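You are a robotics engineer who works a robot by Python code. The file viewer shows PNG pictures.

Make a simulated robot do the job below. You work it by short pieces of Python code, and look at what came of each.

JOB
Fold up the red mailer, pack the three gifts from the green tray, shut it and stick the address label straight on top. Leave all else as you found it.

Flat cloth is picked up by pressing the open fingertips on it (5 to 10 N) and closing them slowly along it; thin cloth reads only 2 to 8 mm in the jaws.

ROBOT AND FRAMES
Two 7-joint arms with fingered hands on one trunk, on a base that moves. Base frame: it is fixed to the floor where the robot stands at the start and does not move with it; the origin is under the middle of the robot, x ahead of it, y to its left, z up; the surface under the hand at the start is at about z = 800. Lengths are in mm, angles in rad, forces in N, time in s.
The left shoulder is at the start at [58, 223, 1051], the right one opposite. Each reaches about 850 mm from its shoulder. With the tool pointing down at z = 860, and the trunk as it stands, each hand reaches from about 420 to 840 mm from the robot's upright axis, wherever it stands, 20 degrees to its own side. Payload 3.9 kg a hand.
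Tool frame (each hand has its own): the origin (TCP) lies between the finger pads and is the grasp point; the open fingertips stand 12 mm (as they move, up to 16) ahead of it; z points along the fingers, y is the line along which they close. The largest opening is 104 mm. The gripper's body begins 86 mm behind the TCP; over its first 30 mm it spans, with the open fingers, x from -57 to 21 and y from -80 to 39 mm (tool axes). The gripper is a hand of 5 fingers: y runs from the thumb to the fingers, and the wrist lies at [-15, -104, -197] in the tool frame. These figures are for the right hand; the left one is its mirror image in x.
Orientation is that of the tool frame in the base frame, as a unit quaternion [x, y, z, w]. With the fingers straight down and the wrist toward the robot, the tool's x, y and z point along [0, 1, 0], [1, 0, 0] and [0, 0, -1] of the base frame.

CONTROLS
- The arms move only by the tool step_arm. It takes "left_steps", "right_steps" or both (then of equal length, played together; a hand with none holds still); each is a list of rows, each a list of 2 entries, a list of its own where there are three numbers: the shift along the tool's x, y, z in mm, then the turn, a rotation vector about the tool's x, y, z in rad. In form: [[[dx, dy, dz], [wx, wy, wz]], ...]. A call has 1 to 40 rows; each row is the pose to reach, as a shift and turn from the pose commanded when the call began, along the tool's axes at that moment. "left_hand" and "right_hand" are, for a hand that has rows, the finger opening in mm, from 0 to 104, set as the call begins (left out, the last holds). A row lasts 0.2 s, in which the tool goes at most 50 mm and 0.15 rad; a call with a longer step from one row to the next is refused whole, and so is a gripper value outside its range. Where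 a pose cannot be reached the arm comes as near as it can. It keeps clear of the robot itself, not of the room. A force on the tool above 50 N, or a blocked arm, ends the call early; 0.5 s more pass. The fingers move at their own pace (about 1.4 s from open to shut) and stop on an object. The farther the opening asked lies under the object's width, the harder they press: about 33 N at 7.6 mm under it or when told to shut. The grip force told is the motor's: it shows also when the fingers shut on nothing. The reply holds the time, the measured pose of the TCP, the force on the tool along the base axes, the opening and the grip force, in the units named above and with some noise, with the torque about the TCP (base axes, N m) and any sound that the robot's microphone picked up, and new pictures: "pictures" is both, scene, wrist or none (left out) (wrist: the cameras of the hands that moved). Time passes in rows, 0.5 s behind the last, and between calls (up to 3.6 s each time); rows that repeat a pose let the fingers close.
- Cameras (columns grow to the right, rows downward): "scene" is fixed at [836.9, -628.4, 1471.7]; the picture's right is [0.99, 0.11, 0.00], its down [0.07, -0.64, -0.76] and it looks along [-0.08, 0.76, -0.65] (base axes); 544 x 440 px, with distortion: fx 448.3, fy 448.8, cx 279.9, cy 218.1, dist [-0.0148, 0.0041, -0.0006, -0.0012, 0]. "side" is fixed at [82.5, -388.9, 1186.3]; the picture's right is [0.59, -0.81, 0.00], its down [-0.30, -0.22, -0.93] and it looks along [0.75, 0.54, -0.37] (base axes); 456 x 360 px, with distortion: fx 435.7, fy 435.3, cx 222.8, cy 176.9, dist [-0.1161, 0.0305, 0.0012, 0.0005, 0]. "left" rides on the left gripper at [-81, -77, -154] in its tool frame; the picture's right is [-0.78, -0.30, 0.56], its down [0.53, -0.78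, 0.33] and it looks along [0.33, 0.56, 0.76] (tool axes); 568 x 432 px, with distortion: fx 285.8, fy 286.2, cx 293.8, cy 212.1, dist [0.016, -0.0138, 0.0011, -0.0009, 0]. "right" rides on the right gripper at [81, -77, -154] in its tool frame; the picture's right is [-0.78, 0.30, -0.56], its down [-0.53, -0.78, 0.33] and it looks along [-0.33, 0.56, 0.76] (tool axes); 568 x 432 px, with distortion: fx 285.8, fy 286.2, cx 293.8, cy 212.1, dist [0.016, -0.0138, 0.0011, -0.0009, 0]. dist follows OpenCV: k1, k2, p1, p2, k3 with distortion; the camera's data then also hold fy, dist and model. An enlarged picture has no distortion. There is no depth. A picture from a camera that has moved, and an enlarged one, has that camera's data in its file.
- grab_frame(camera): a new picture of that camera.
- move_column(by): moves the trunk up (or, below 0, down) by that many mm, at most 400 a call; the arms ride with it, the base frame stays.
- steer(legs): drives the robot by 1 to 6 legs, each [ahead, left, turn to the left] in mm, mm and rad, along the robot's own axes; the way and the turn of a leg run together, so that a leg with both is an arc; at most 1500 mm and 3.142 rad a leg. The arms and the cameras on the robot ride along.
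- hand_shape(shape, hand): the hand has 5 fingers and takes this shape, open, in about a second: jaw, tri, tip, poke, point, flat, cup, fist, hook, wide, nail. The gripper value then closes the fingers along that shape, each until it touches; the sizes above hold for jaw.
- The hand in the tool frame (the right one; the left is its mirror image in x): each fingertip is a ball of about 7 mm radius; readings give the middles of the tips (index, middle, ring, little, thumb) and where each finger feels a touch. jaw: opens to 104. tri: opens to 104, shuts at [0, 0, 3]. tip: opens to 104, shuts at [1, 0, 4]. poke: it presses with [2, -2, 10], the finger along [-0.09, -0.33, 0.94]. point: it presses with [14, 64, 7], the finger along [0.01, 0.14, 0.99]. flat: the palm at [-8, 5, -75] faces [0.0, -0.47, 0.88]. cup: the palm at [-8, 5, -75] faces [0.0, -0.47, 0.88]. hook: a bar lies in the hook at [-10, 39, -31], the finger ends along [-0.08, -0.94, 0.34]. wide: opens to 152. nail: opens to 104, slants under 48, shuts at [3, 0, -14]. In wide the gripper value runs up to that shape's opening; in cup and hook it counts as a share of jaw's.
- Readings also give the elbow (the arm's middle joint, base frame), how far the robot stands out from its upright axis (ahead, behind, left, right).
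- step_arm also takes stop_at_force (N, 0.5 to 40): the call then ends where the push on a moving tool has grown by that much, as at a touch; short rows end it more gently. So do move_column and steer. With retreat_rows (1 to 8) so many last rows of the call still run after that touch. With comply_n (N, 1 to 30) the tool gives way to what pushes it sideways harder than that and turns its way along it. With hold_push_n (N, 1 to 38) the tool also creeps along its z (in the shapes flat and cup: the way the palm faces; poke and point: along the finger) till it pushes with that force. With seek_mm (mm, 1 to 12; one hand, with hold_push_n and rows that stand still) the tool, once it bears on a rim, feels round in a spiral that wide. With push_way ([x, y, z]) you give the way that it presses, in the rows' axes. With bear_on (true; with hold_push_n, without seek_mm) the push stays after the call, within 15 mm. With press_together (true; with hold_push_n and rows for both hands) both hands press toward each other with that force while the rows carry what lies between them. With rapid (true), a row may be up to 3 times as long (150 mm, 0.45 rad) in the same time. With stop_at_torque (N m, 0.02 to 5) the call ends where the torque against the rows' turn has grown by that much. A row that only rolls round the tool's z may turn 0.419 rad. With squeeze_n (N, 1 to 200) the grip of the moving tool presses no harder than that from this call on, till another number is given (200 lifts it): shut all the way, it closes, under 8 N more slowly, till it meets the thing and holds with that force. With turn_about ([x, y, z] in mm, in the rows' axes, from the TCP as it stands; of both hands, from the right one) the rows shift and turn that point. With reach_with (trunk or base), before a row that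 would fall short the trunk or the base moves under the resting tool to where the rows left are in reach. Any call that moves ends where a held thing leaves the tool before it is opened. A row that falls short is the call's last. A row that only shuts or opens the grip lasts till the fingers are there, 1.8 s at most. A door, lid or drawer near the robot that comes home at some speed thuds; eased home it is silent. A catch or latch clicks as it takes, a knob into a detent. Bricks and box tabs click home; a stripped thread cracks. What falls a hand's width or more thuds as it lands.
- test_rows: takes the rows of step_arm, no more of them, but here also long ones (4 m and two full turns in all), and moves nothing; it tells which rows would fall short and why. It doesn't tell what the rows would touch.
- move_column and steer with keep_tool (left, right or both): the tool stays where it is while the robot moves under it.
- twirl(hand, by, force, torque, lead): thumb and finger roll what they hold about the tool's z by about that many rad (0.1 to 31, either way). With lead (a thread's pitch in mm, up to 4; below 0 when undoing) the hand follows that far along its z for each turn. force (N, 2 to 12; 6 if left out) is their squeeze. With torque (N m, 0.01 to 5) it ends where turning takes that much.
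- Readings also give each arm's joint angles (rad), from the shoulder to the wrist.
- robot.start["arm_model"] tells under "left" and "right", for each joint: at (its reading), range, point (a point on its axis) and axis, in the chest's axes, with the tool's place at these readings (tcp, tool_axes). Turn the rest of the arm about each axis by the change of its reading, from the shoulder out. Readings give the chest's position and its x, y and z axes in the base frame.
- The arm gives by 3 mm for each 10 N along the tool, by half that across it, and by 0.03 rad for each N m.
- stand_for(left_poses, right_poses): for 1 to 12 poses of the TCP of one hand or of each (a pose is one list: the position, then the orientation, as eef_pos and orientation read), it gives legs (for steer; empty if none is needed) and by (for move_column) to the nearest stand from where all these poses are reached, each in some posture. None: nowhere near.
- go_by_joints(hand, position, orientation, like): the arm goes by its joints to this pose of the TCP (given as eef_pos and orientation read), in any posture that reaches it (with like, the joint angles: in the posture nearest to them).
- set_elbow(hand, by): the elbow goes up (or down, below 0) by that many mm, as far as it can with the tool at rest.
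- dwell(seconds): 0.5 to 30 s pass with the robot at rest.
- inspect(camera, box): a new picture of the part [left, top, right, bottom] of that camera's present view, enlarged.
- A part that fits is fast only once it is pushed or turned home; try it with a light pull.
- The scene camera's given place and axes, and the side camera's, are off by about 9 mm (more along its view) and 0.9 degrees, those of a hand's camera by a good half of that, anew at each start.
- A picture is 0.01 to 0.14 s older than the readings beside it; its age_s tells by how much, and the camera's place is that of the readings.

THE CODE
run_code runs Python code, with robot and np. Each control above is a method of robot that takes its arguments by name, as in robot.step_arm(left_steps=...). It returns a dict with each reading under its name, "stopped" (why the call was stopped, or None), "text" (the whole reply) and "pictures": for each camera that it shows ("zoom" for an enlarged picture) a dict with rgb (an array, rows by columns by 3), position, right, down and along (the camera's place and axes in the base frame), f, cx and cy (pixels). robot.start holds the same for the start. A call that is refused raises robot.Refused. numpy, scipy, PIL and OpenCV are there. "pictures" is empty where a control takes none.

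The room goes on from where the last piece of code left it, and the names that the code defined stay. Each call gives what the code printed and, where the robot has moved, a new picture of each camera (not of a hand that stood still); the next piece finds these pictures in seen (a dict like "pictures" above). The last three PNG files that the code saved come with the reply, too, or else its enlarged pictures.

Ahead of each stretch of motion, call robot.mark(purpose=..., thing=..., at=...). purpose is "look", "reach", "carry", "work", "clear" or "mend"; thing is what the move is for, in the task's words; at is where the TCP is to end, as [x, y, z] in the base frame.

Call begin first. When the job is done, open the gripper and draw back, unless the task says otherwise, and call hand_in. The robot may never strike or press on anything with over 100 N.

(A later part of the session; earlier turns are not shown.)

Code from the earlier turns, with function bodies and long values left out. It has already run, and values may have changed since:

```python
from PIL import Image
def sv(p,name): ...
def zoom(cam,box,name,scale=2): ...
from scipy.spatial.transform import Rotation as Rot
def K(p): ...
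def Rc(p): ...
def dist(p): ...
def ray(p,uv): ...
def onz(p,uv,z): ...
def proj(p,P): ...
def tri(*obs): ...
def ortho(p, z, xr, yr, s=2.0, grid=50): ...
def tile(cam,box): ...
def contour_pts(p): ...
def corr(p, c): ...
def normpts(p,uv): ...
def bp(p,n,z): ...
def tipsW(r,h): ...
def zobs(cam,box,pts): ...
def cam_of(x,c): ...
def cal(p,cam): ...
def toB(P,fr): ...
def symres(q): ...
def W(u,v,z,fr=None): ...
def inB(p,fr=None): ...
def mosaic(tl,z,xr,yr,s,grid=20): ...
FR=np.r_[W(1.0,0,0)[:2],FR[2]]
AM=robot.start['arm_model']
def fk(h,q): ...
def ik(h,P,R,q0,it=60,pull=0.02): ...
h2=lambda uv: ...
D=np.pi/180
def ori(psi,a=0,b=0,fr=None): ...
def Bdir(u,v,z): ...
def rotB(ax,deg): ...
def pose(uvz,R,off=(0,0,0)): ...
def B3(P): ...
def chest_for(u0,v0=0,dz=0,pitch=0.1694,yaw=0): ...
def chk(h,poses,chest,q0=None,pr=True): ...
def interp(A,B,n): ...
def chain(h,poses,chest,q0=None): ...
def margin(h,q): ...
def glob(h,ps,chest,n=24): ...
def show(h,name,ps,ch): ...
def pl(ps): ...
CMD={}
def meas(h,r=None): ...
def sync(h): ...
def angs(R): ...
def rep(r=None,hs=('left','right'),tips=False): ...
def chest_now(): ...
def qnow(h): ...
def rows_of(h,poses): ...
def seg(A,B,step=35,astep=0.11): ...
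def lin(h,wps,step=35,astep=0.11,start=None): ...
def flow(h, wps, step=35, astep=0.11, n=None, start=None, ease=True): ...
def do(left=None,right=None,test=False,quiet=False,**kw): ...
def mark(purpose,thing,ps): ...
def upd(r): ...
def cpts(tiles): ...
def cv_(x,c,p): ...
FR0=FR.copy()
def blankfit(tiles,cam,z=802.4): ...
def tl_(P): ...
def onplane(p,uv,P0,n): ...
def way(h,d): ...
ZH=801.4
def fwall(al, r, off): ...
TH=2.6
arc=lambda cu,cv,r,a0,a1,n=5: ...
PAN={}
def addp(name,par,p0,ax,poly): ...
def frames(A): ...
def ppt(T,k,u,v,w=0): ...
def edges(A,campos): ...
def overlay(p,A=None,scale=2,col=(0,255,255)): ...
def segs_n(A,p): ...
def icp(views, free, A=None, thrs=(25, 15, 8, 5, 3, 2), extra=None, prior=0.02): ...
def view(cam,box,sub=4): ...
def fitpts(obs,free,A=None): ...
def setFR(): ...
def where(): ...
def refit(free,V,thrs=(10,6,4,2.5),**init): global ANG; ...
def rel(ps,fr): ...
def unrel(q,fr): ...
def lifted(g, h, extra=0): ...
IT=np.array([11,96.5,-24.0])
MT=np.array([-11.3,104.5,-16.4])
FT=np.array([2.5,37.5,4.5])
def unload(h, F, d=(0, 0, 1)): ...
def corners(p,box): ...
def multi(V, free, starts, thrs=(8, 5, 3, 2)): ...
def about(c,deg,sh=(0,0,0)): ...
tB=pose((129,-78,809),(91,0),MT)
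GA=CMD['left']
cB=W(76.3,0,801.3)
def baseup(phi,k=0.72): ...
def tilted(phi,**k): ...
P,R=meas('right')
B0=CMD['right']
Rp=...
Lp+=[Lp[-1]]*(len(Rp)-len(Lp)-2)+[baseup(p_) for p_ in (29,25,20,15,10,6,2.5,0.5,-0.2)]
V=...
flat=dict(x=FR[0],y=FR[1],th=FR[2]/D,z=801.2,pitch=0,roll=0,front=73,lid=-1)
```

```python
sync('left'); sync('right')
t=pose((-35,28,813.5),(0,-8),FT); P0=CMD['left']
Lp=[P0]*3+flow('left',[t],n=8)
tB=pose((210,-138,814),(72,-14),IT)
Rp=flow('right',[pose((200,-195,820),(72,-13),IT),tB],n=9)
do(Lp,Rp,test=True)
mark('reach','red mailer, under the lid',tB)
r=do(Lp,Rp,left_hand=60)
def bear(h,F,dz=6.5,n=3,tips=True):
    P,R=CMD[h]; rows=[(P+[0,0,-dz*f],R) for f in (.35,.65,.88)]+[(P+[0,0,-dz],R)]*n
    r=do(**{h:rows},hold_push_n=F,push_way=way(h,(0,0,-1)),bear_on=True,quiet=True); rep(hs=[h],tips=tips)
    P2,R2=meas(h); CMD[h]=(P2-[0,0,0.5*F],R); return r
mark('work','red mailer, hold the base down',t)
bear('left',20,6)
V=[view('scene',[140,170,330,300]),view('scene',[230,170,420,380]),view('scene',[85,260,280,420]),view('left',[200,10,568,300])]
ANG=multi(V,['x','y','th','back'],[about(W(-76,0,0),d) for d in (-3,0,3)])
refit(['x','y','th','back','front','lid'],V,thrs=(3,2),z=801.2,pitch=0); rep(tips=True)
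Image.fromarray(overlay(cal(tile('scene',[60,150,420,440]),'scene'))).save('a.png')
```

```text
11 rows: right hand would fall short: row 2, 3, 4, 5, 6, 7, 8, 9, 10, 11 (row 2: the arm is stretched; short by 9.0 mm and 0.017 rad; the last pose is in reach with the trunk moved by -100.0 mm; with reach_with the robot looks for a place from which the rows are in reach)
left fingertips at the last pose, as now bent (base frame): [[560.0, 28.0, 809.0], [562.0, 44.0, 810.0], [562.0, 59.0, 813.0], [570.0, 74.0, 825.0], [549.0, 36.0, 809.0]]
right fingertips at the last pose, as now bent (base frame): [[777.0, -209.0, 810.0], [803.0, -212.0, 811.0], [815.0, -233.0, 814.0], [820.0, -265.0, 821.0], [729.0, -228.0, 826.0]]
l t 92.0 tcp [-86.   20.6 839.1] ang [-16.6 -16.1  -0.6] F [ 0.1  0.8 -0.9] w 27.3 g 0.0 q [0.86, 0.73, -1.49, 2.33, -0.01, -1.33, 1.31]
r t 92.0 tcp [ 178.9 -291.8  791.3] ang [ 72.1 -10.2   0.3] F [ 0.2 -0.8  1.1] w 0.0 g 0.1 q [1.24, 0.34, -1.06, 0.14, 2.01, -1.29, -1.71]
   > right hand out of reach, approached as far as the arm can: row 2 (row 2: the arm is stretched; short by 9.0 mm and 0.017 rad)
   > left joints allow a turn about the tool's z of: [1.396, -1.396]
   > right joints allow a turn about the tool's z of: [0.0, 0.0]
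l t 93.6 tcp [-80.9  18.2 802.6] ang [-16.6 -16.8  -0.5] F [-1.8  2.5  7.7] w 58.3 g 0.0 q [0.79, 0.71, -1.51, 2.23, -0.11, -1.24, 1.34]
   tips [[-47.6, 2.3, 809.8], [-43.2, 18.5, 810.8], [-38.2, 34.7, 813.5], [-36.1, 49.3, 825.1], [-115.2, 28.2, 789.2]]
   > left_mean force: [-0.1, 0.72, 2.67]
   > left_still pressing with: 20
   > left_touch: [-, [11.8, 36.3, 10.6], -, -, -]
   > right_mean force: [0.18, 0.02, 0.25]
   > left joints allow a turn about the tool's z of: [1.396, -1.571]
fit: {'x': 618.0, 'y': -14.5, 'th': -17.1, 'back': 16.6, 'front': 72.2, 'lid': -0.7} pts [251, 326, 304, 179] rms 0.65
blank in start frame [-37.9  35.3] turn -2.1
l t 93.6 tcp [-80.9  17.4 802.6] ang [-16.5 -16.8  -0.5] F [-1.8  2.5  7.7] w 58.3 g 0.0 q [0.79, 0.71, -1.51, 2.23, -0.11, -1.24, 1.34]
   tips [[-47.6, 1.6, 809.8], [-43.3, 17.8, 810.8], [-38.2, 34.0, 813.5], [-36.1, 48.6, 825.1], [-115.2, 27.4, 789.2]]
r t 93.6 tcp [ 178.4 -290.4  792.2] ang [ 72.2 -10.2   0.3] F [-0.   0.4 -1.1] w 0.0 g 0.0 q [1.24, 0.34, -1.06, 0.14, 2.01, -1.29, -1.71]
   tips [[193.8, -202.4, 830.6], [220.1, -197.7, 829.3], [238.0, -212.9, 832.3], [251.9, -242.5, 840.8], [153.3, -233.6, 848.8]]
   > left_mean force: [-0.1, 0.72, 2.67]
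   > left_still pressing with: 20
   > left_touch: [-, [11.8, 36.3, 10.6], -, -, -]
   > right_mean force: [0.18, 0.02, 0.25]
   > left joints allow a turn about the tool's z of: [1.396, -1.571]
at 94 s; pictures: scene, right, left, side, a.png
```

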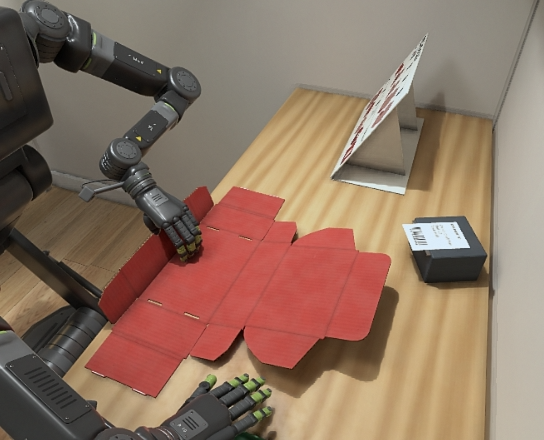

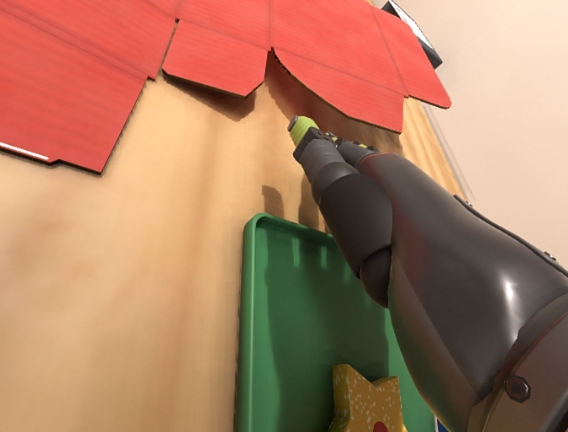

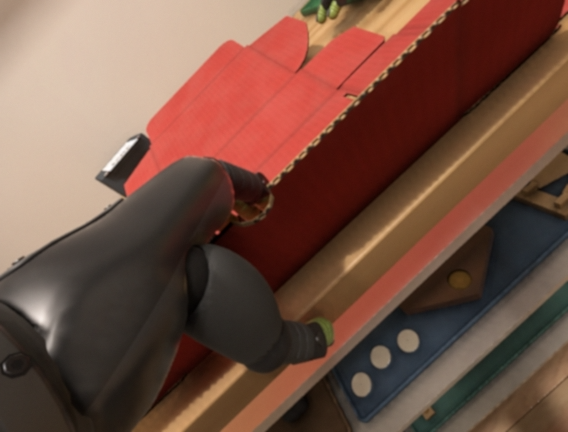

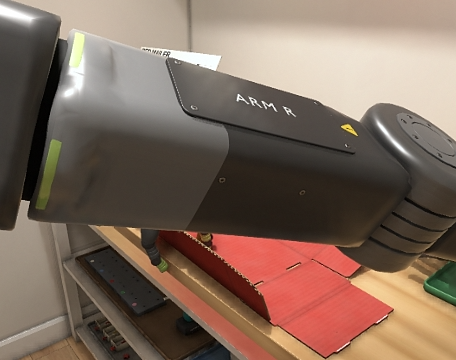

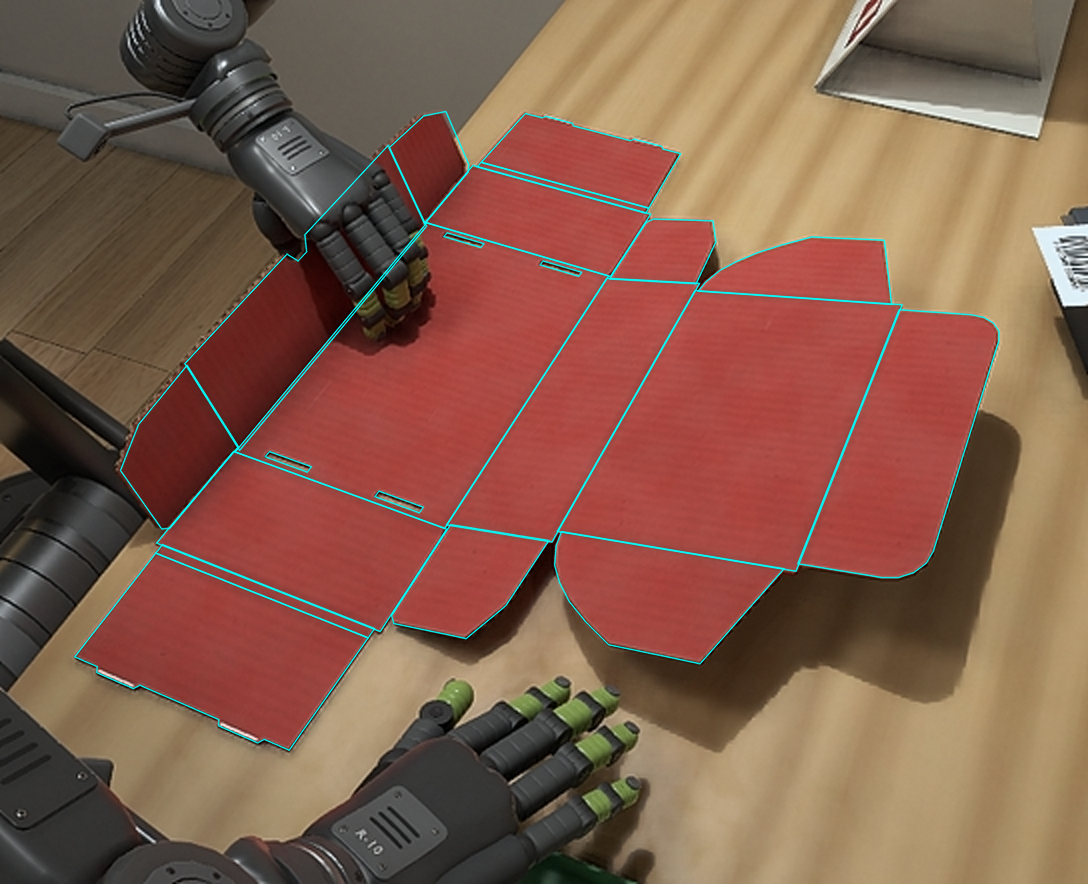

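```python
_do=do
def do(left=None,right=None,test=False,**kw):
    if test: return _do(left,right,test=True)
    a={}; n=max(len(left or []),len(right or []))
    for h,L in (('left',left),('right',right)):
        if L: a[h+'_steps']=rows_of(h,list(L)+[L[-1]]*(n-len(L)))
    t=robot.test_rows(**a)['text']
    if 'every row is in reach' not in t and not kw.pop('anyway',False): raise RuntimeError('not moved: '+t)
    kw.pop('anyway',None)
    r=_do(left,right,**kw)
    if 'out of reach' in r['text']:
        for h,L in (('left',left),('right',right)):
            if L: sync(h)
        raise RuntimeError('fell short')
    return r
def shoulder(h):
    c=chest_now(); return c[0]+c[1].apply(AM[h]['point'][1])
def wdist(h,ps): return round(float(np.linalg.norm(ps[0]+ps[1].apply([-15 if h=='right' else 15,-104,-197])-shoulder(h))))
sync('right'); print('now',wdist('right',CMD['right']),B3(shoulder('right')))
TT=np.array([50,52,-47.]); RT=np.array([-33,94,-19.]); LT=np.array([-58,67,-27.5]); CAMR=np.array([81,-77,-154.])
for psi,a,ro,u in [(70,-12,15,212),(66,-12,15,212),(66,-12,20,210),(62,-12,15,212),(72,-10,25,210)]:
    R=rotB((0,-1,0),ro)*ori(psi,a); ps=pose((u,-138,813),R,IT)
    print(psi,a,ro,wdist('right',ps),'thumb',np.round(B3(ps[0]+R.apply(TT))),'mid',np.round(B3(ps[0]+R.apply(MT))),'ring',np.round(B3(ps[0]+R.apply(RT))),'iMCP',np.round(B3(ps[0]+R.apply([7,28,-80]))),'cam',np.round(B3(ps[0]+R.apply(CAMR))),'wrist',np.round(B3(ps[0]+R.apply([-15,-104,-197]))))
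```

```text
now 634 [-429.39584354 -274.53468729 1169.05429713]
70 -12 15 614 thumb [ 157. -170.  812.] mid [ 237. -137.  814.] ring [ 253. -154.  818.] iMCP [ 179. -213.  846.] cam [  60. -299.  867.] wrist [ 126. -365.  922.]
66 -12 15 602 thumb [ 155. -166.  811.] mid [ 237. -138.  814.] ring [ 252. -157.  818.] iMCP [ 174. -211.  845.] cam [  49. -289.  864.] wrist [ 111. -361.  918.]
66 -12 20 596 thumb [ 154. -166.  807.] mid [ 235. -138.  816.] ring [ 249. -157.  821.] iMCP [ 170. -211.  841.] cam [  44. -289.  849.] wrist [ 100. -361.  909.]
62 -12 15 590 thumb [ 153. -162.  811.] mid [ 237. -140.  814.] ring [ 250. -160.  818.] iMCP [ 169. -209.  844.] cam [  40. -279.  861.] wrist [  96. -355.  914.]
72 -10 25 603 thumb [ 157. -171.  805.] mid [ 234. -136.  818.] ring [ 250. -153.  826.] iMCP [ 174. -213.  844.] cam [  54. -300.  848.] wrist [ 111. -362.  917.]
at 94 s; pictures: none, as the robot has not moved
```

```python
def bwall(th,r,off):
    a=th*D; return (76.3+r*np.cos(a)+off*np.sin(a), ZH+r*np.sin(a)-off*np.cos(a))
R1_=rotB((0,-1,0),15)*ori(70,-12)
Rp=flow('right',[pose((192,-193,816),R1_,IT),pose((212,-138,813),R1_,IT)],step=14)
mark('reach','red mailer, under the lid',Rp[-1])
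r=do(right=Rp); rep(hs=['right'],tips=True)
def bpose(th,r_=140,v=-134):
    f=np.clip((th-15)/100,0,1); u,z=bwall(th,r_,9.5)
    return pose((u,v-4*(1-min(1,f*3)),z),rotB((0,-1,0),15+5*f)*ori(70+18*f,-12+7*f),IT)
Rp=[bpose(t_) for t_ in [11,15,20,26]+list(np.arange(33,125,7))+[128,131,132]]
do(right=Rp,test=True)
p=zoom('right',[200,20,420,190],'a.png')
```

```text
r t 96.7 tcp [ 205.1 -227.2  765. ] ang [ 73.4 -17.  -14.6] F [ 0.2  1.  -0.7] w 0.0 g 0.0 q [1.03, 0.42, -0.98, 0.59, 2.02, -0.89, -1.71]
   > left_still pressing with: 20
   > left_touch: [-, [10.5, 36.7, 12.0], -, -, -]
   > right joints allow a turn about the tool's z of: [0.524, -0.175]
r t 96.7 tcp [ 205.1 -227.2  765. ] ang [ 73.4 -17.  -14.6] F [ 0.2  1.  -0.7] w 0.0 g 0.0 q [1.03, 0.42, -0.98, 0.59, 2.02, -0.89, -1.71]
   tips [[212.4, -141.2, 809.8], [237.1, -137.9, 817.2], [254.1, -153.7, 823.1], [264.1, -184.2, 833.7], [167.4, -171.0, 814.9]]
   > left_still pressing with: 20
   > left_touch: [-, [10.5, 36.7, 12.0], -, -, -]
   > right joints allow a turn about the tool's z of: [0.524, -0.175]
21 rows: every row is in reach
right fingertips at the last pose, as now bent (base frame): [[569.0, -144.0, 908.0], [593.0, -141.0, 916.0], [609.0, -155.0, 927.0], [618.0, -182.0, 943.0], [523.0, -171.0, 919.0]]
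at 97 s; pictures: scene, right, side, a.png
```

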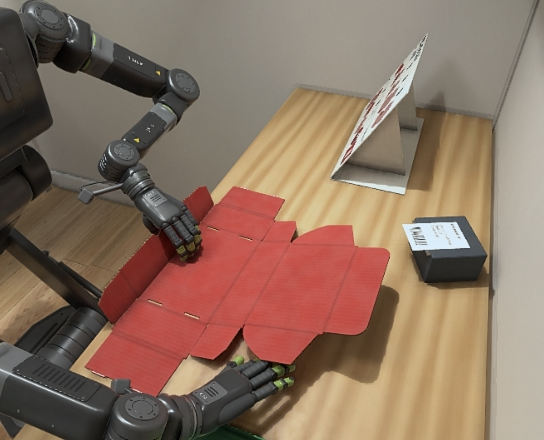

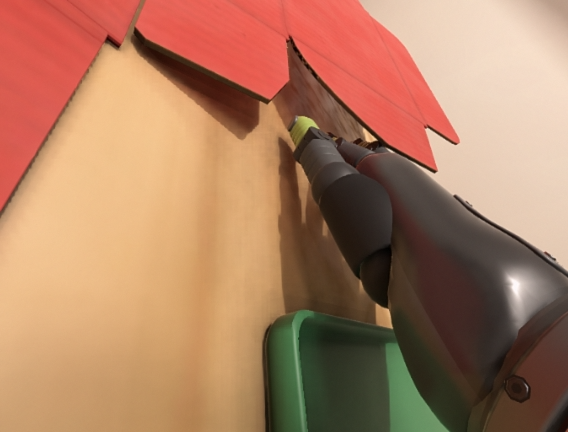

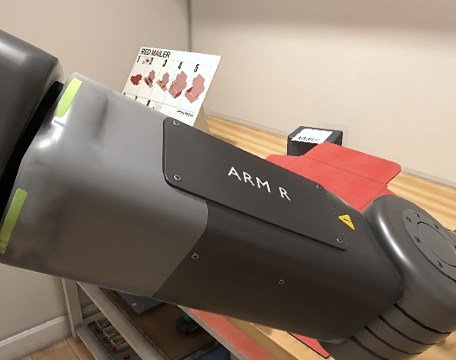

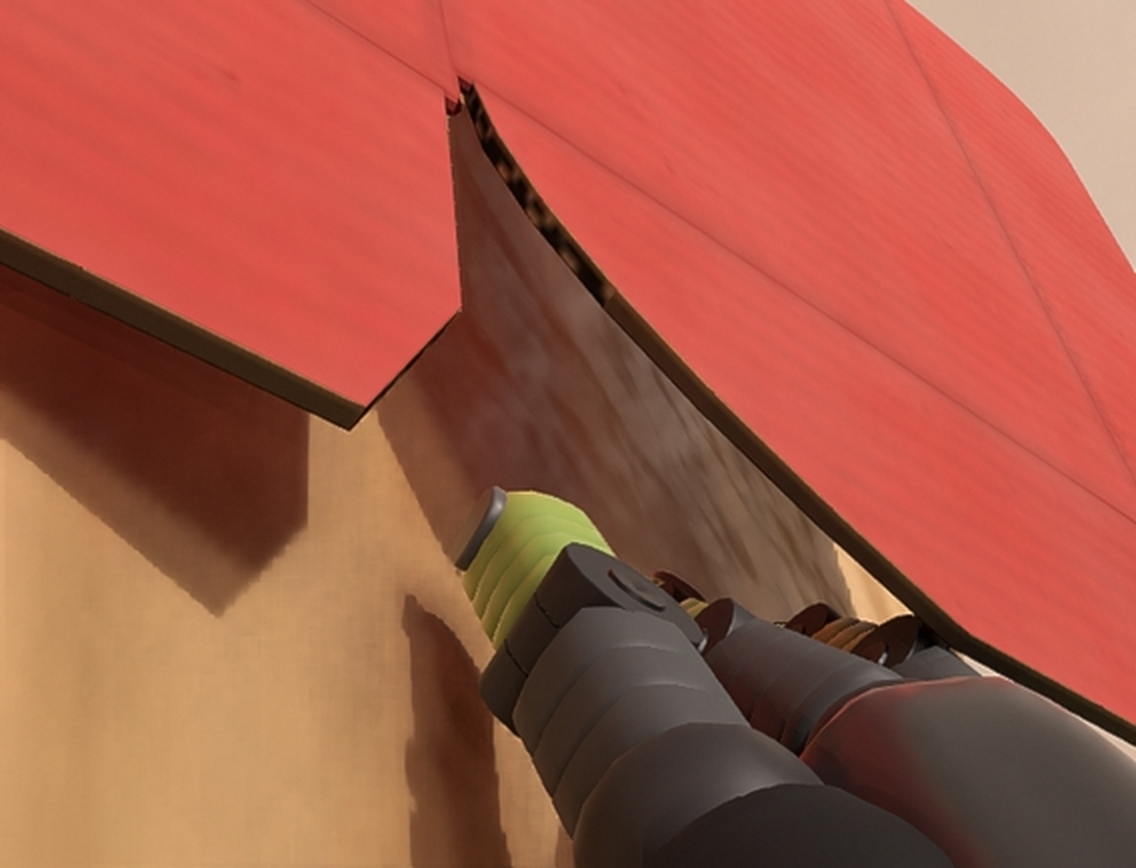

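```python
mark('work','red mailer, fold the back wall up',Rp[-1])
r=do(right=Rp+[Rp[-1]]); rep(tips=True)
V=[view('scene',[100,80,330,300]),view('scene',[85,230,300,420]),view('left',[200,0,568,300]),view('right',[0,0,400,432])]
ANG=multi(V,['back','lid','dustR'],[dict(back=b,lid=l,dustR=10) for b in (118,124,130) for l in (3,9)],thrs=(12,8,5,3))
refit(['x','y','th','back','front','lid','dustR','tuck','ebR','ebL'],V,thrs=(3,2))
Image.fromarray(overlay(cal(tile('scene',[60,80,420,440]),'scene'))).save('a.png')
```

```text
r t 101.7 tcp [  10.8 -231.3  884. ] ang [ 89.6  -5.9 -20. ] F [ 0.8 -1.3  0.9] w 0.0 g 0.0 q [1.07, 1.1, -1.23, 1.87, 1.71, -0.77, -1.07]
   > left_still pressing with: 20
   > left_touch: [-, [9.6, 38.0, 12.2], -, -, [2.7, -34.3, 4.5]]
   > right_touch: [[16.7, 100.7, -24.4], -, -, -, [37.8, 61.5, -48.7]]
   > right joints allow a turn about the tool's z of: [2.967, -3.316]
l t 101.7 tcp [-76.9  14.3 801.7] ang [-16.6 -18.6   0.1] F [ 2.2 -0.9 19. ] w 60.8 g 0.0 q [0.78, 0.71, -1.51, 2.22, -0.16, -1.23, 1.34]
   tips [[-43.8, -1.5, 809.9], [-37.0, 13.6, 810.8], [-34.6, 30.9, 814.0], [-32.9, 45.5, 825.7], [-111.3, 24.5, 786.8]]
r t 101.7 tcp [  10.8 -231.3  884. ] ang [ 89.6  -5.9 -20. ] F [ 0.8 -1.3  0.9] w 0.0 g 0.0 q [1.07, 1.1, -1.23, 1.87, 1.71, -0.77, -1.07]
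   tips [[-8.7, -136.8, 913.0], [14.9, -130.9, 912.7], [34.3, -137.7, 927.0], [50.7, -161.8, 944.2], [-44.1, -178.6, 919.7]]
   > left_still pressing with: 20
   > left_touch: [-, [9.6, 38.0, 12.2], -, -, [2.7, -34.3, 4.5]]
   > right_touch: [[16.7, 100.7, -24.4], -, -, -, [37.8, 61.5, -48.7]]
   > right joints allow a turn about the tool's z of: [2.967, -3.316]
fit: {'x': 617.5, 'y': -15.2, 'th': -16.9, 'back': 123.8, 'front': 73.8, 'lid': 6.8, 'dustR': 15.2, 'tuck': -0.8, 'ebR': 0.6, 'ebL': 1.4} pts [179, 171, 125, 149] rms 0.79
blank in start frame [-38.1  34.5] turn -2.0
at 102 s; pictures: scene, right, left, side, a.png
```

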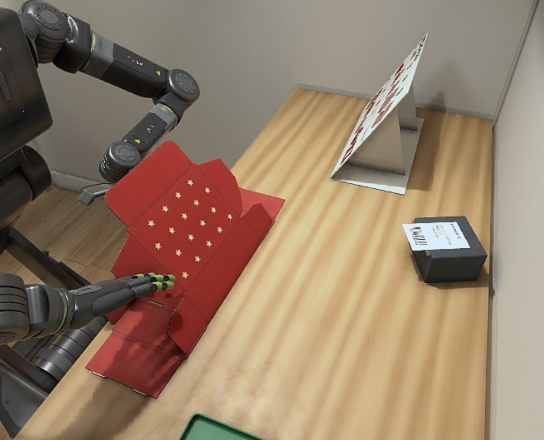

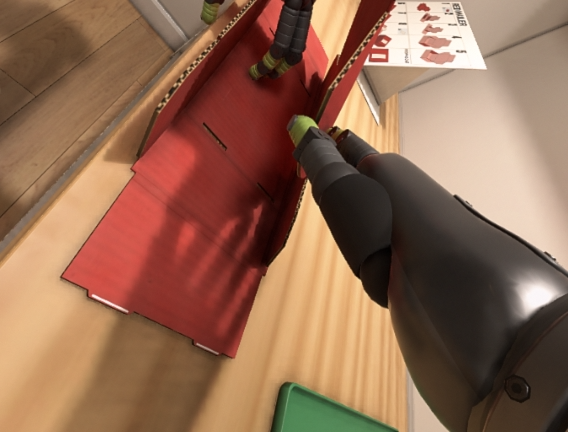

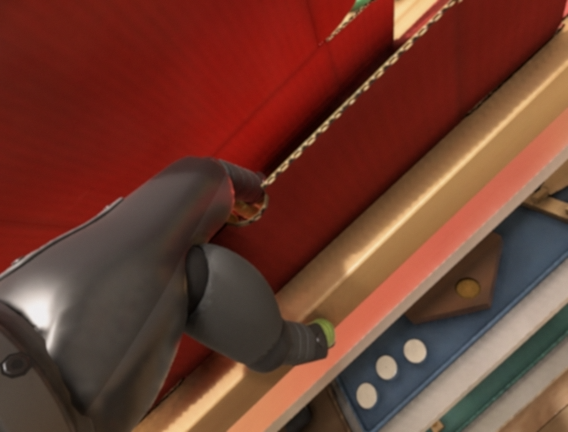

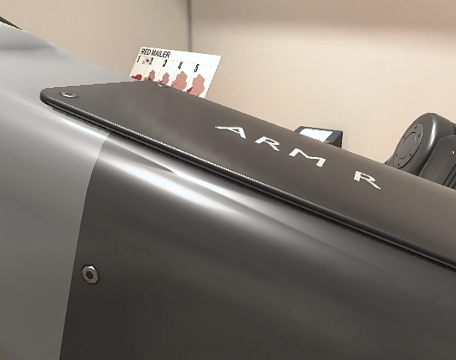

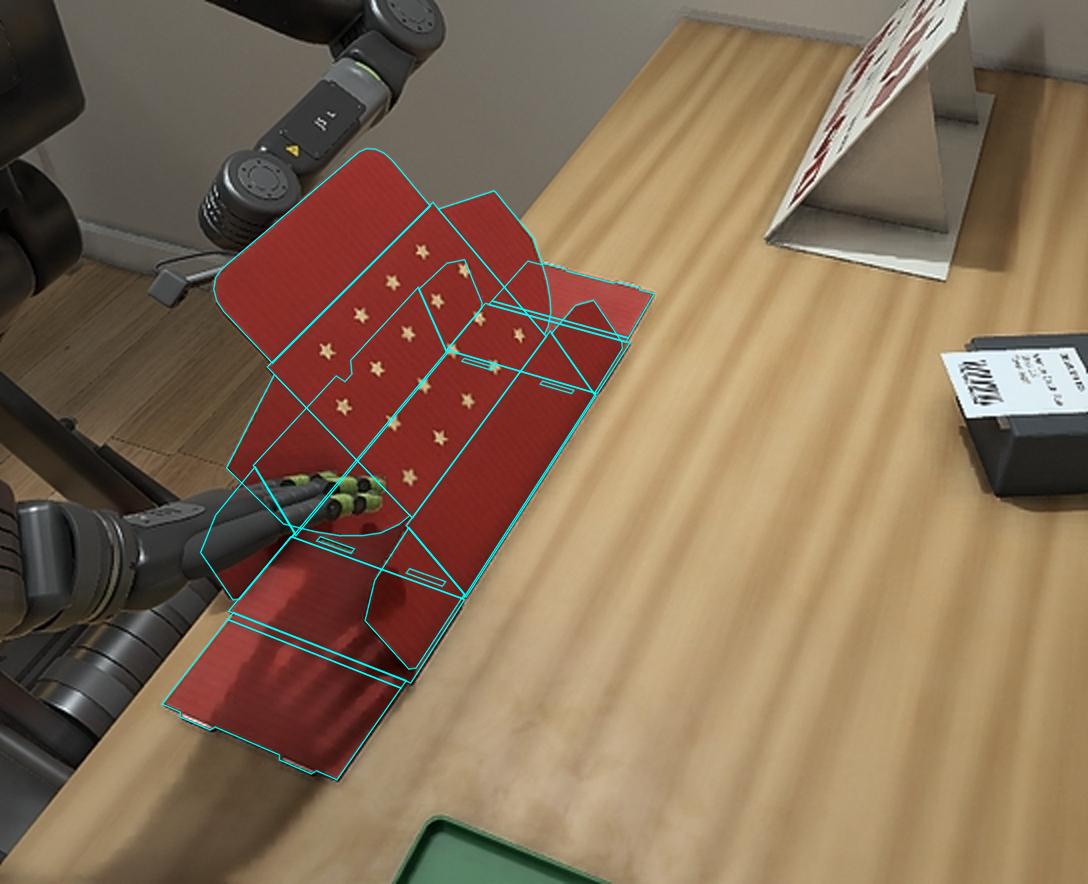

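```python
Rp=[bpose(t_) for t_ in (135,139,143,146,147)]
mark('work','red mailer, crease the back wall past upright',Rp[-1])
r=do(right=Rp+[Rp[-1]]*2); rep(tips=True)
V=[view('scene',[70,100,310,300]),view('scene',[70,230,300,420]),view('left',[200,0,568,300]),view('right',[0,0,400,432])]
ANG=multi(V,['back','lid','dustR'],[dict(back=b,lid=l,dustR=d) for b in (128,134) for l in (9,16) for d in (18,28)],thrs=(12,8,5,3))
refit(['x','y','th','back','front','lid','dustR','tuck','ebR','ebL'],V,thrs=(3,2))
Image.fromarray(overlay(cal(tile('scene',[50,100,350,420]),'scene'))).save('a.png')
```

```text
r t 103.6 tcp [ -15.3 -231.5  857.2] ang [ 89.7  -6.3 -20.3] F [ 1.3 -2.8  2.8] w 0.0 g 0.1 q [0.99, 1.14, -1.25, 1.94, 1.68, -0.69, -1.08]
   > left_mean force: [2.7, -0.6, 21.11]
   > left_still pressing with: 20
   > left_touch: [-, [9.6, 36.8, 11.8], -, -, [2.0, -32.7, 5.1]]
   > right_mean force: [0.77, -2.08, 3.4]
   > right_touch: [[15.0, 101.0, -22.4], -, -, -, [40.4, 62.6, -46.6]]
   > right joints allow a turn about the tool's z of: [0.349, -3.491]
l t 103.6 tcp [-76.9  15.1 801.9] ang [-16.9 -18.8   0.2] F [ 3.1  1.4 21.3] w 60.3 g 0.1 q [0.78, 0.71, -1.51, 2.22, -0.16, -1.23, 1.34]
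   tips [[-43.9, -0.8, 810.2], [-39.3, 14.8, 811.0], [-34.6, 31.5, 814.3], [-32.9, 46.1, 826.0], [-110.7, 25.7, 786.4]]
r t 103.6 tcp [ -15.3 -231.5  857.2] ang [ 89.7  -6.3 -20.3] F [ 1.3 -2.8  2.8] w 0.0 g 0.1 q [0.99, 1.14, -1.25, 1.94, 1.68, -0.69, -1.08]
   tips [[-34.4, -136.5, 886.8], [-10.3, -132.0, 884.9], [8.0, -138.1, 901.0], [24.3, -162.3, 918.0], [-70.4, -178.9, 893.0]]
   > left_mean force: [2.7, -0.6, 21.11]
   > left_still pressing with: 20
   > left_touch: [-, [9.6, 36.8, 11.8], -, -, [2.0, -32.7, 5.1]]
   > right_mean force: [0.77, -2.08, 3.4]
   > right_touch: [[15.0, 101.0, -22.4], -, -, -, [40.4, 62.6, -46.6]]
   > right joints allow a turn about the tool's z of: [0.349, -3.491]
fit: {'x': 616.8, 'y': -14.8, 'th': -17.4, 'back': 138.4, 'front': 73.1, 'lid': 7.3, 'dustR': 14.4, 'tuck': 0.4, 'ebR': -1.7, 'ebL': -1.6} pts [229, 225, 136, 174] rms 0.70
blank in start frame [-38.9  34.7] turn -2.5
at 104 s; pictures: scene, right, side, a.png
```

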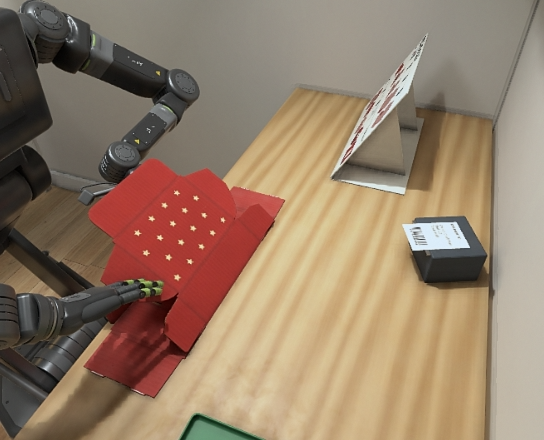

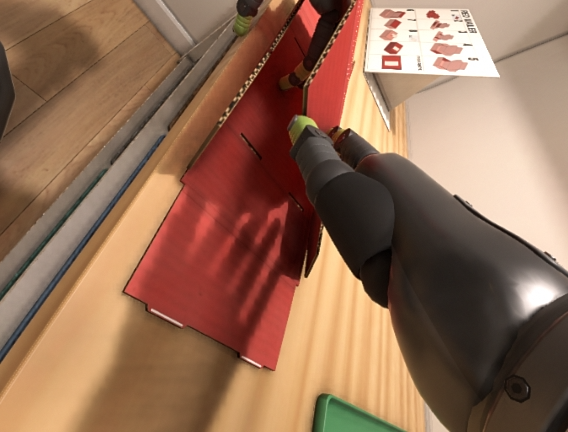

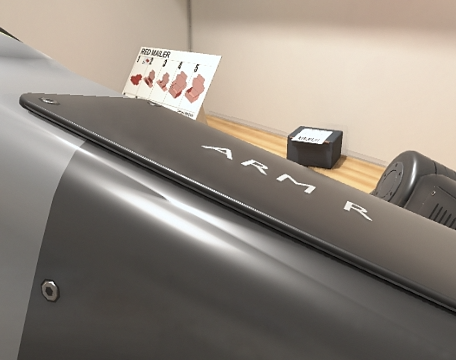

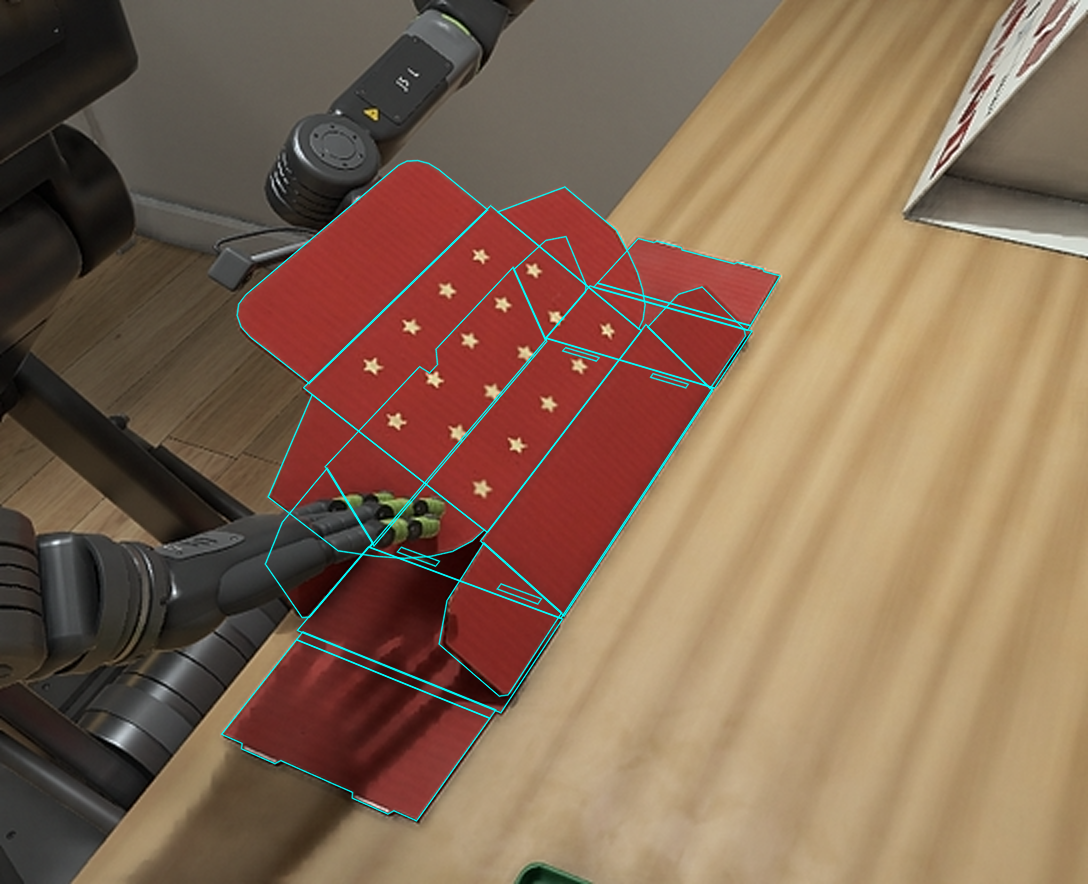

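```python
Rp=[bpose(t_) for t_ in (143,134,124,114,104,94,85,77,71,67)]
P,R=Rp[-1]
Rp+=flow('right',[(P+Bdir(8,-35,-6),R),(P+Bdir(10,-72,-14),R)],step=18,start=Rp[-1],ease=False)
mark('clear','red mailer, lid',Rp[-1])
r=do(right=Rp); rep(tips=True)
V=[view('scene',[130,80,350,320]),view('scene',[70,230,300,420]),view('left',[200,0,568,300]),view('right',[0,0,400,432])]
ANG=multi(V,['back','lid','dustR'],[dict(back=b,lid=l,dustR=7,ebR=0,ebL=0) for b in (50,56,62,68) for l in (0,3)],thrs=(12,8,5,3))
refit(['x','y','th','back','front','lid','dustR','tuck','ebR','ebL'],V,thrs=(3,2))
Image.fromarray(overlay(cal(tile('scene',[50,80,380,420]),'scene'))).save('a.png')
```

```text
r t 107.9 tcp [ 157.9 -300.4  873.9] ang [ 82.4 -11.2 -17.8] F [ 0.2 -0.  -0.6] w 0.0 g 0.0 q [1.11, 0.82, -1.07, 1.12, 1.98, -1.0, -1.49]
   > left_still pressing with: 20
   > left_touch: [-, [10.5, 35.7, 11.8], -, -, [2.1, -32.6, 5.5]]
   > right joints allow a turn about the tool's z of: [0.524, -1.745]
l t 107.9 tcp [-77.8  14.6 802.9] ang [-16.4 -18.7   0.1] F [-1.2 -0.2 21.3] w 58.4 g 0.0 q [0.77, 0.71, -1.51, 2.22, -0.16, -1.23, 1.34]
   tips [[-44.8, -1.1, 811.2], [-40.9, 13.7, 811.3], [-35.7, 31.4, 815.2], [-34.1, 46.0, 826.9], [-110.3, 24.8, 787.9]]
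r t 107.9 tcp [ 157.9 -300.4  873.9] ang [ 82.4 -11.2 -17.8] F [ 0.2 -0.  -0.6] w 0.0 g 0.0 q [1.11, 0.82, -1.07, 1.12, 1.98, -1.0, -1.49]
   tips [[151.0, -208.3, 912.1], [175.9, -204.6, 911.1], [193.8, -214.9, 924.5], [207.5, -242.3, 938.7], [113.7, -244.7, 916.7]]
   > left_still pressing with: 20
   > left_touch: [-, [10.5, 35.7, 11.8], -, -, [2.1, -32.6, 5.5]]
   > right joints allow a turn about the tool's z of: [0.524, -1.745]
fit: {'x': 615.8, 'y': -15.0, 'th': -17.4, 'back': 62.3, 'front': 73.8, 'lid': 0.1, 'dustR': 11.2, 'tuck': 1.5, 'ebR': -1.5, 'ebL': -0.4} pts [222, 210, 203, 171] rms 0.82
blank in start frame [-39.9  34.2] turn -2.5
at 108 s; pictures: scene, right, side, a.png
```

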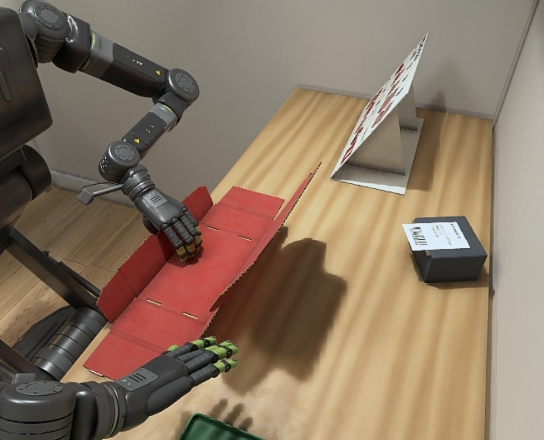

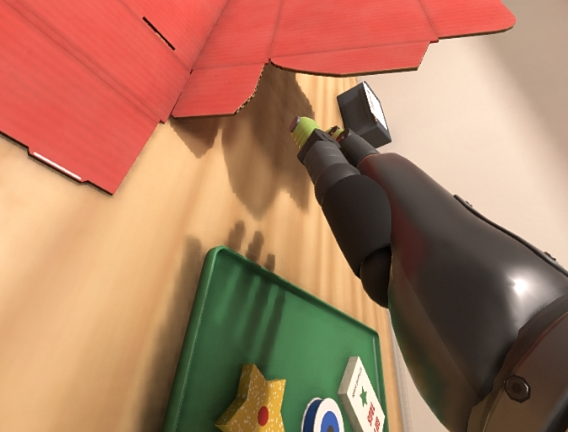

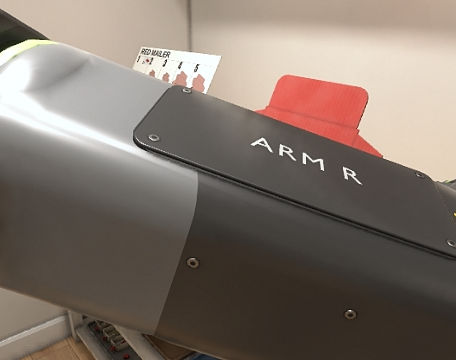

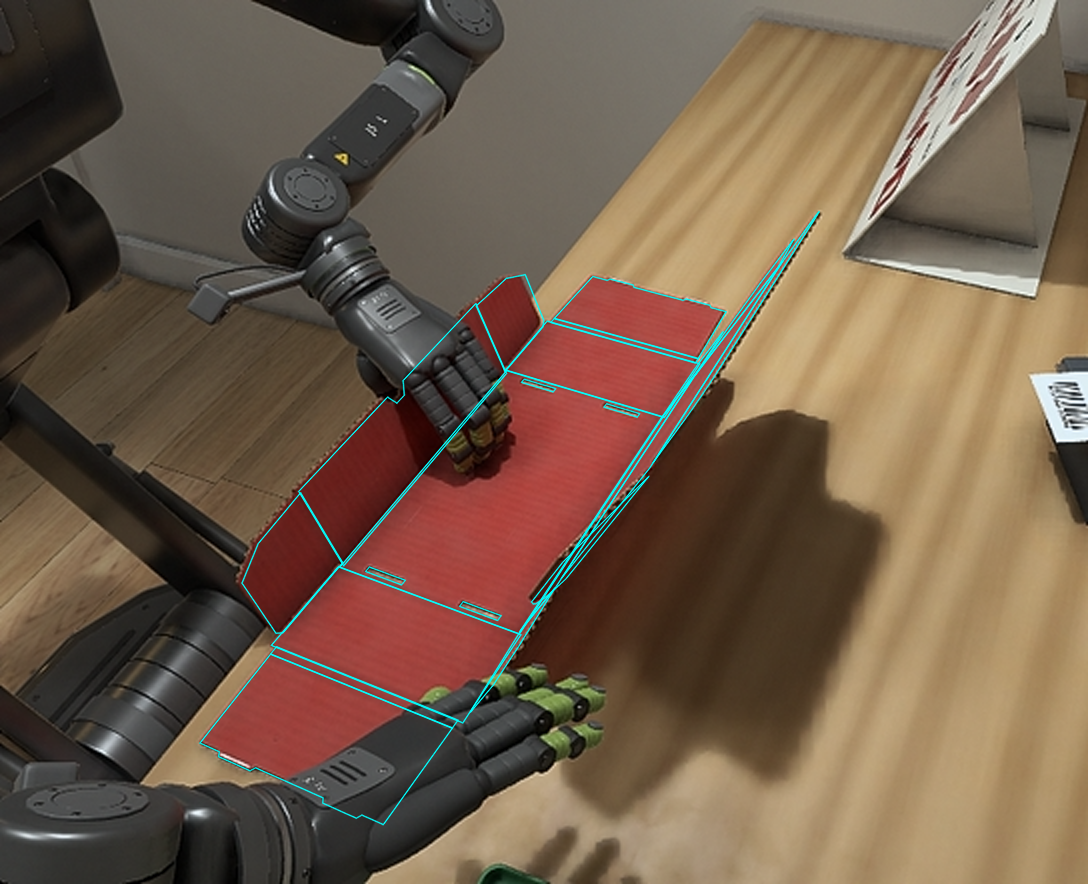

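```python
GIFT1=[cal(tile('right',b),'right') for b in ([170,240,400,432],)]
MCP=np.array([[7,28,-80],[-12,33,-80],[-30,28,-84],[-47,18,-88.]]); CMC=np.array([12,-30,-96.])
def tips_for(shape,w):
    if shape=='jaw': return np.array([[6,w/2+7,3.7],[-11,w/2+7,4.2],[-27.7,w/2+8,0],[-43,10+.45*w,-12-.07*w],[0,-w/2-8,2.7]])
    if shape=='flat': return np.array([[11,96,-23],[-11.3,104.5,-17],[-32.7,94.5,-20],[-54,68,-29],[43,52,-47.]])
def hand_pts(h,shape,w=0,tips=None):
    tp=tips_for(shape,w) if tips is None else np.array(tips,float)*([1,1,1] if h=='right' else [-1,1,1])
    P=[];Rr=[];N=[]
    def cap(n,a,b,r0,r1,k):
        for t in np.linspace(0,1,k): P.append(np.array(a)*(1-t)+np.array(b)*t); Rr.append(r0*(1-t)+r1*t); N.append(n)
    for i,n in enumerate(['index','middle','ring','little']):
        d=tp[i]-MCP[i]; L=np.linalg.norm(d); bul=np.array([0,d[2],-d[1]])/L*(5 if shape=='jaw' else 1); mid=MCP[i]+d*.55+bul
        cap(n,tp[i],mid,7.2,9,8); cap(n,mid,MCP[i],9,10,6); cap('palm',MCP[i]+[0,-8,-4],[-15+(MCP[i][0]+20)*.45,-55,-132],13,20,9)
    mid=CMC+(tp[4]-CMC)*.45; cap('thumb',tp[4],mid,8.2,11,10); cap('thumbbase',mid+(CMC-mid)*.25,CMC,15,17,4)
    cap('wrist',[-15,-62,-141],[-15,-104,-197],30,46,4); cap('cam',[85,-82,-162],[85,-82,-162],24,24,1); cap('cam',[81,-80,-160],[10,-80,-160],8,8,5)
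    P=np.array(P)
    if h=='left': P=P*[-1,1,1]
    return P,np.array(Rr),np.array(N)
def pdist(T,k,Pw):
    R,t=T[k]; q=(Pw-t)@R; poly=PAN[k]['poly']; a=poly; b=np.roll(poly,-1,0); e=b-a
    tt=np.clip(((q[:,None,:2]-a)*e).sum(2)/(e*e).sum(1),0,1); d2=np.linalg.norm(q[:,None,:2]-(a+tt[...,None]*e),axis=2).min(1)
    x,y=q[:,0:1],q[:,1:2]; ins=(((a[:,1]>y)!=(b[:,1]>y))&(x<a[:,0]+(y-a[:,1])*e[:,0]/(e[:,1]+1e-12))).sum(1)%2==1
    d2[ins]=0; return np.hypot(d2,q[:,2])-TH/2,q,ins
def clear(h,hp,ps,A,lim=8,skip=()):
    P,Rr,N=hp; Pw=ps[0]+ps[1].apply(P); T=frames(A); out=[]
    for k in PAN:
        if k in skip: continue
        d,q,ins=pdist(T,k,Pw); d=d-Rr; i=d.argmin()
        if d[i]<lim: out.append('%s-%s %.0f(%d,%d,%s)'%(k,N[i],d[i],q[i,0],q[i,1],'in' if q[i,2]>0 else 'out'))
    on=toB(Pw,FR0)[:,0]>-141-Rr; d=np.where(on,Pw[:,2]-Rr-800,99); i=d.argmin()
    if d[i]<lim: out.append('table-%s %.0f'%(N[i],d[i]))
    return out
def hh(hpA,psA,hpB,psB):
    a=psA[0]+psA[1].apply(hpA[0]); b=psB[0]+psB[1].apply(hpB[0]); d=np.linalg.norm(a[:,None]-b[None],axis=2)-hpA[1][:,None]-hpB[1][None]; i,j=np.unravel_index(d.argmin(),d.shape); return '%s-%s %.0f'%(hpA[2][i],hpB[2][j],d[i,j])
def touching(hp,R,A,k,q,anchor,gap=0,side=-1,parts=None):
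    # hand placed with its anchor over the panel's point q, pushed in along the normal till it just touches
    T=frames(A); n=T[k][0][:,2]*side; P,Rr,N=hp; sel=np.ones(len(P),bool) if parts is None else np.isin(N,parts)
    p0=ppt(T,k,*q)-R.apply(anchor); s=60.
    for it in range(60):
        d=(pdist(T,k,p0+n*s+R.apply(P[sel]))[0]-Rr[sel]).min()-gap
        if abs(d)<.05: break
        s-=d
    return (p0+n*s,R)
HF=hand_pts('right','flat'); HLcur=hand_pts('left','jaw',60)
ANG.update(ebR=0,ebL=0,tuck=0)
plan=[]
for be,th,psi,a,fa in [(0,62,100,5,0),(15,68,100,5,0),(30,70,98,5,0),(45,69,96,5,0),(60,67,93,5,.1),(75,65,88,5,.3),(90,62,82,5,.6),(105,58,75,5,.85),(120,55,68,5,1),(132,52,62,5,1),(142,50,58,5,1)]:
    A=dict(ANG,ebR=be,back=th); R=ori(psi,a); ps=touching(HF,R,A,'ebR',(76.3+33,-117.3-47),IT*(1-fa)+MT*fa,parts=['index','middle','ring'])
    plan.append(ps); print(be,np.round(B3(ps[0]+R.apply(MT))),wdist('right',ps),clear('right',HF,ps,A),hh(HF,ps,HLcur,meas('left')))
```

```text
0 [ 127. -153.  814.] 615 ['ebR-index 0(137,-191,out)', 'table-middle 8'] index-index 208
15 [ 105. -154.  825.] 591 ['ebR-index 0(108,-164,out)'] index-index 195
30 [  93. -152.  830.] 572 ['ebR-index -0(108,-164,out)'] index-index 186
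45 [  84. -146.  834.] 555 ['ebR-index 0(108,-164,out)'] index-index 176
60 [  75. -140.  838.] 536 ['ebR-index -0(108,-166,out)'] index-index 166
75 [  67. -133.  844.] 510 ['ebR-middle -0(111,-147,out)'] index-index 155
90 [  60. -126.  849.] 481 ['ebR-middle -0(111,-154,out)'] index-index 144
105 [  57. -114.  853.] 454 ['ebR-middle -0(110,-161,out)'] index-index 131
120 [  58. -101.  854.] 433 ['ebR-middle -0(109,-164,out)'] index-index 120
132 [ 65. -92. 852.] 423 ['ebR-middle 0(109,-164,out)'] thumb-index 111
142 [ 70. -85. 849.] 418 ['ebR-middle 0(109,-164,out)'] thumb-index 102
at 108 s; pictures: 274_zoom.png
```

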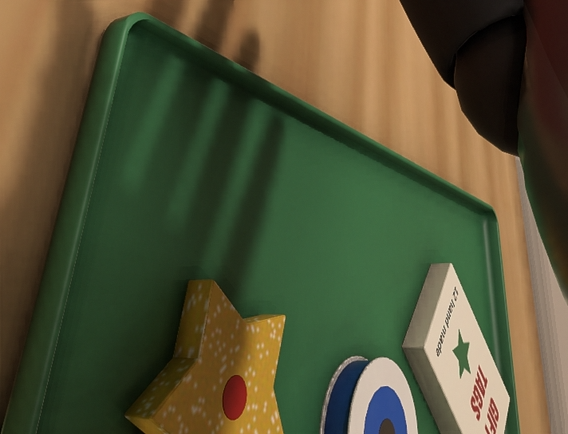

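```python
sync('right')
P0,R0e=plan[0]
app=flow('right',[(P0+Bdir(30,-55,45),ori(95,-3)),(P0+Bdir(16,-12,4),R0e)],step=22,ease=False)
fold=flow('right',plan,step=9,astep=.09,start=app[-1],ease=False)
for ps in app: print(np.round(B3(ps[0]+ps[1].apply(MT))),wdist('right',ps),clear('right',HF,ps,ANG,10))
print(len(app),len(fold)); do(right=app+fold,test=True)
```

```text
[ 178. -209.  906.] 583 []
[ 175. -211.  897.] 605 []
[ 172. -211.  886.] 626 []
[ 167. -210.  874.] 646 []
[ 159. -198.  852.] 642 []
[ 151. -181.  835.] 636 []
[ 143. -165.  818.] 631 []
7 23
30 rows: right hand would fall short: row 4, 5, 6 (row 4: the arm is stretched; short by 4.0 mm and 0.052 rad; another posture of the arm reaches the last pose; with reach_with the robot looks for a place from which the rows are in reach)
right fingertips at the last pose, as now bent (base frame): [[636.0, -105.0, 859.0], [654.0, -117.0, 849.0], [665.0, -138.0, 858.0], [665.0, -168.0, 872.0], [590.0, -108.0, 885.0]]
at 108 s; pictures: scene, side
```

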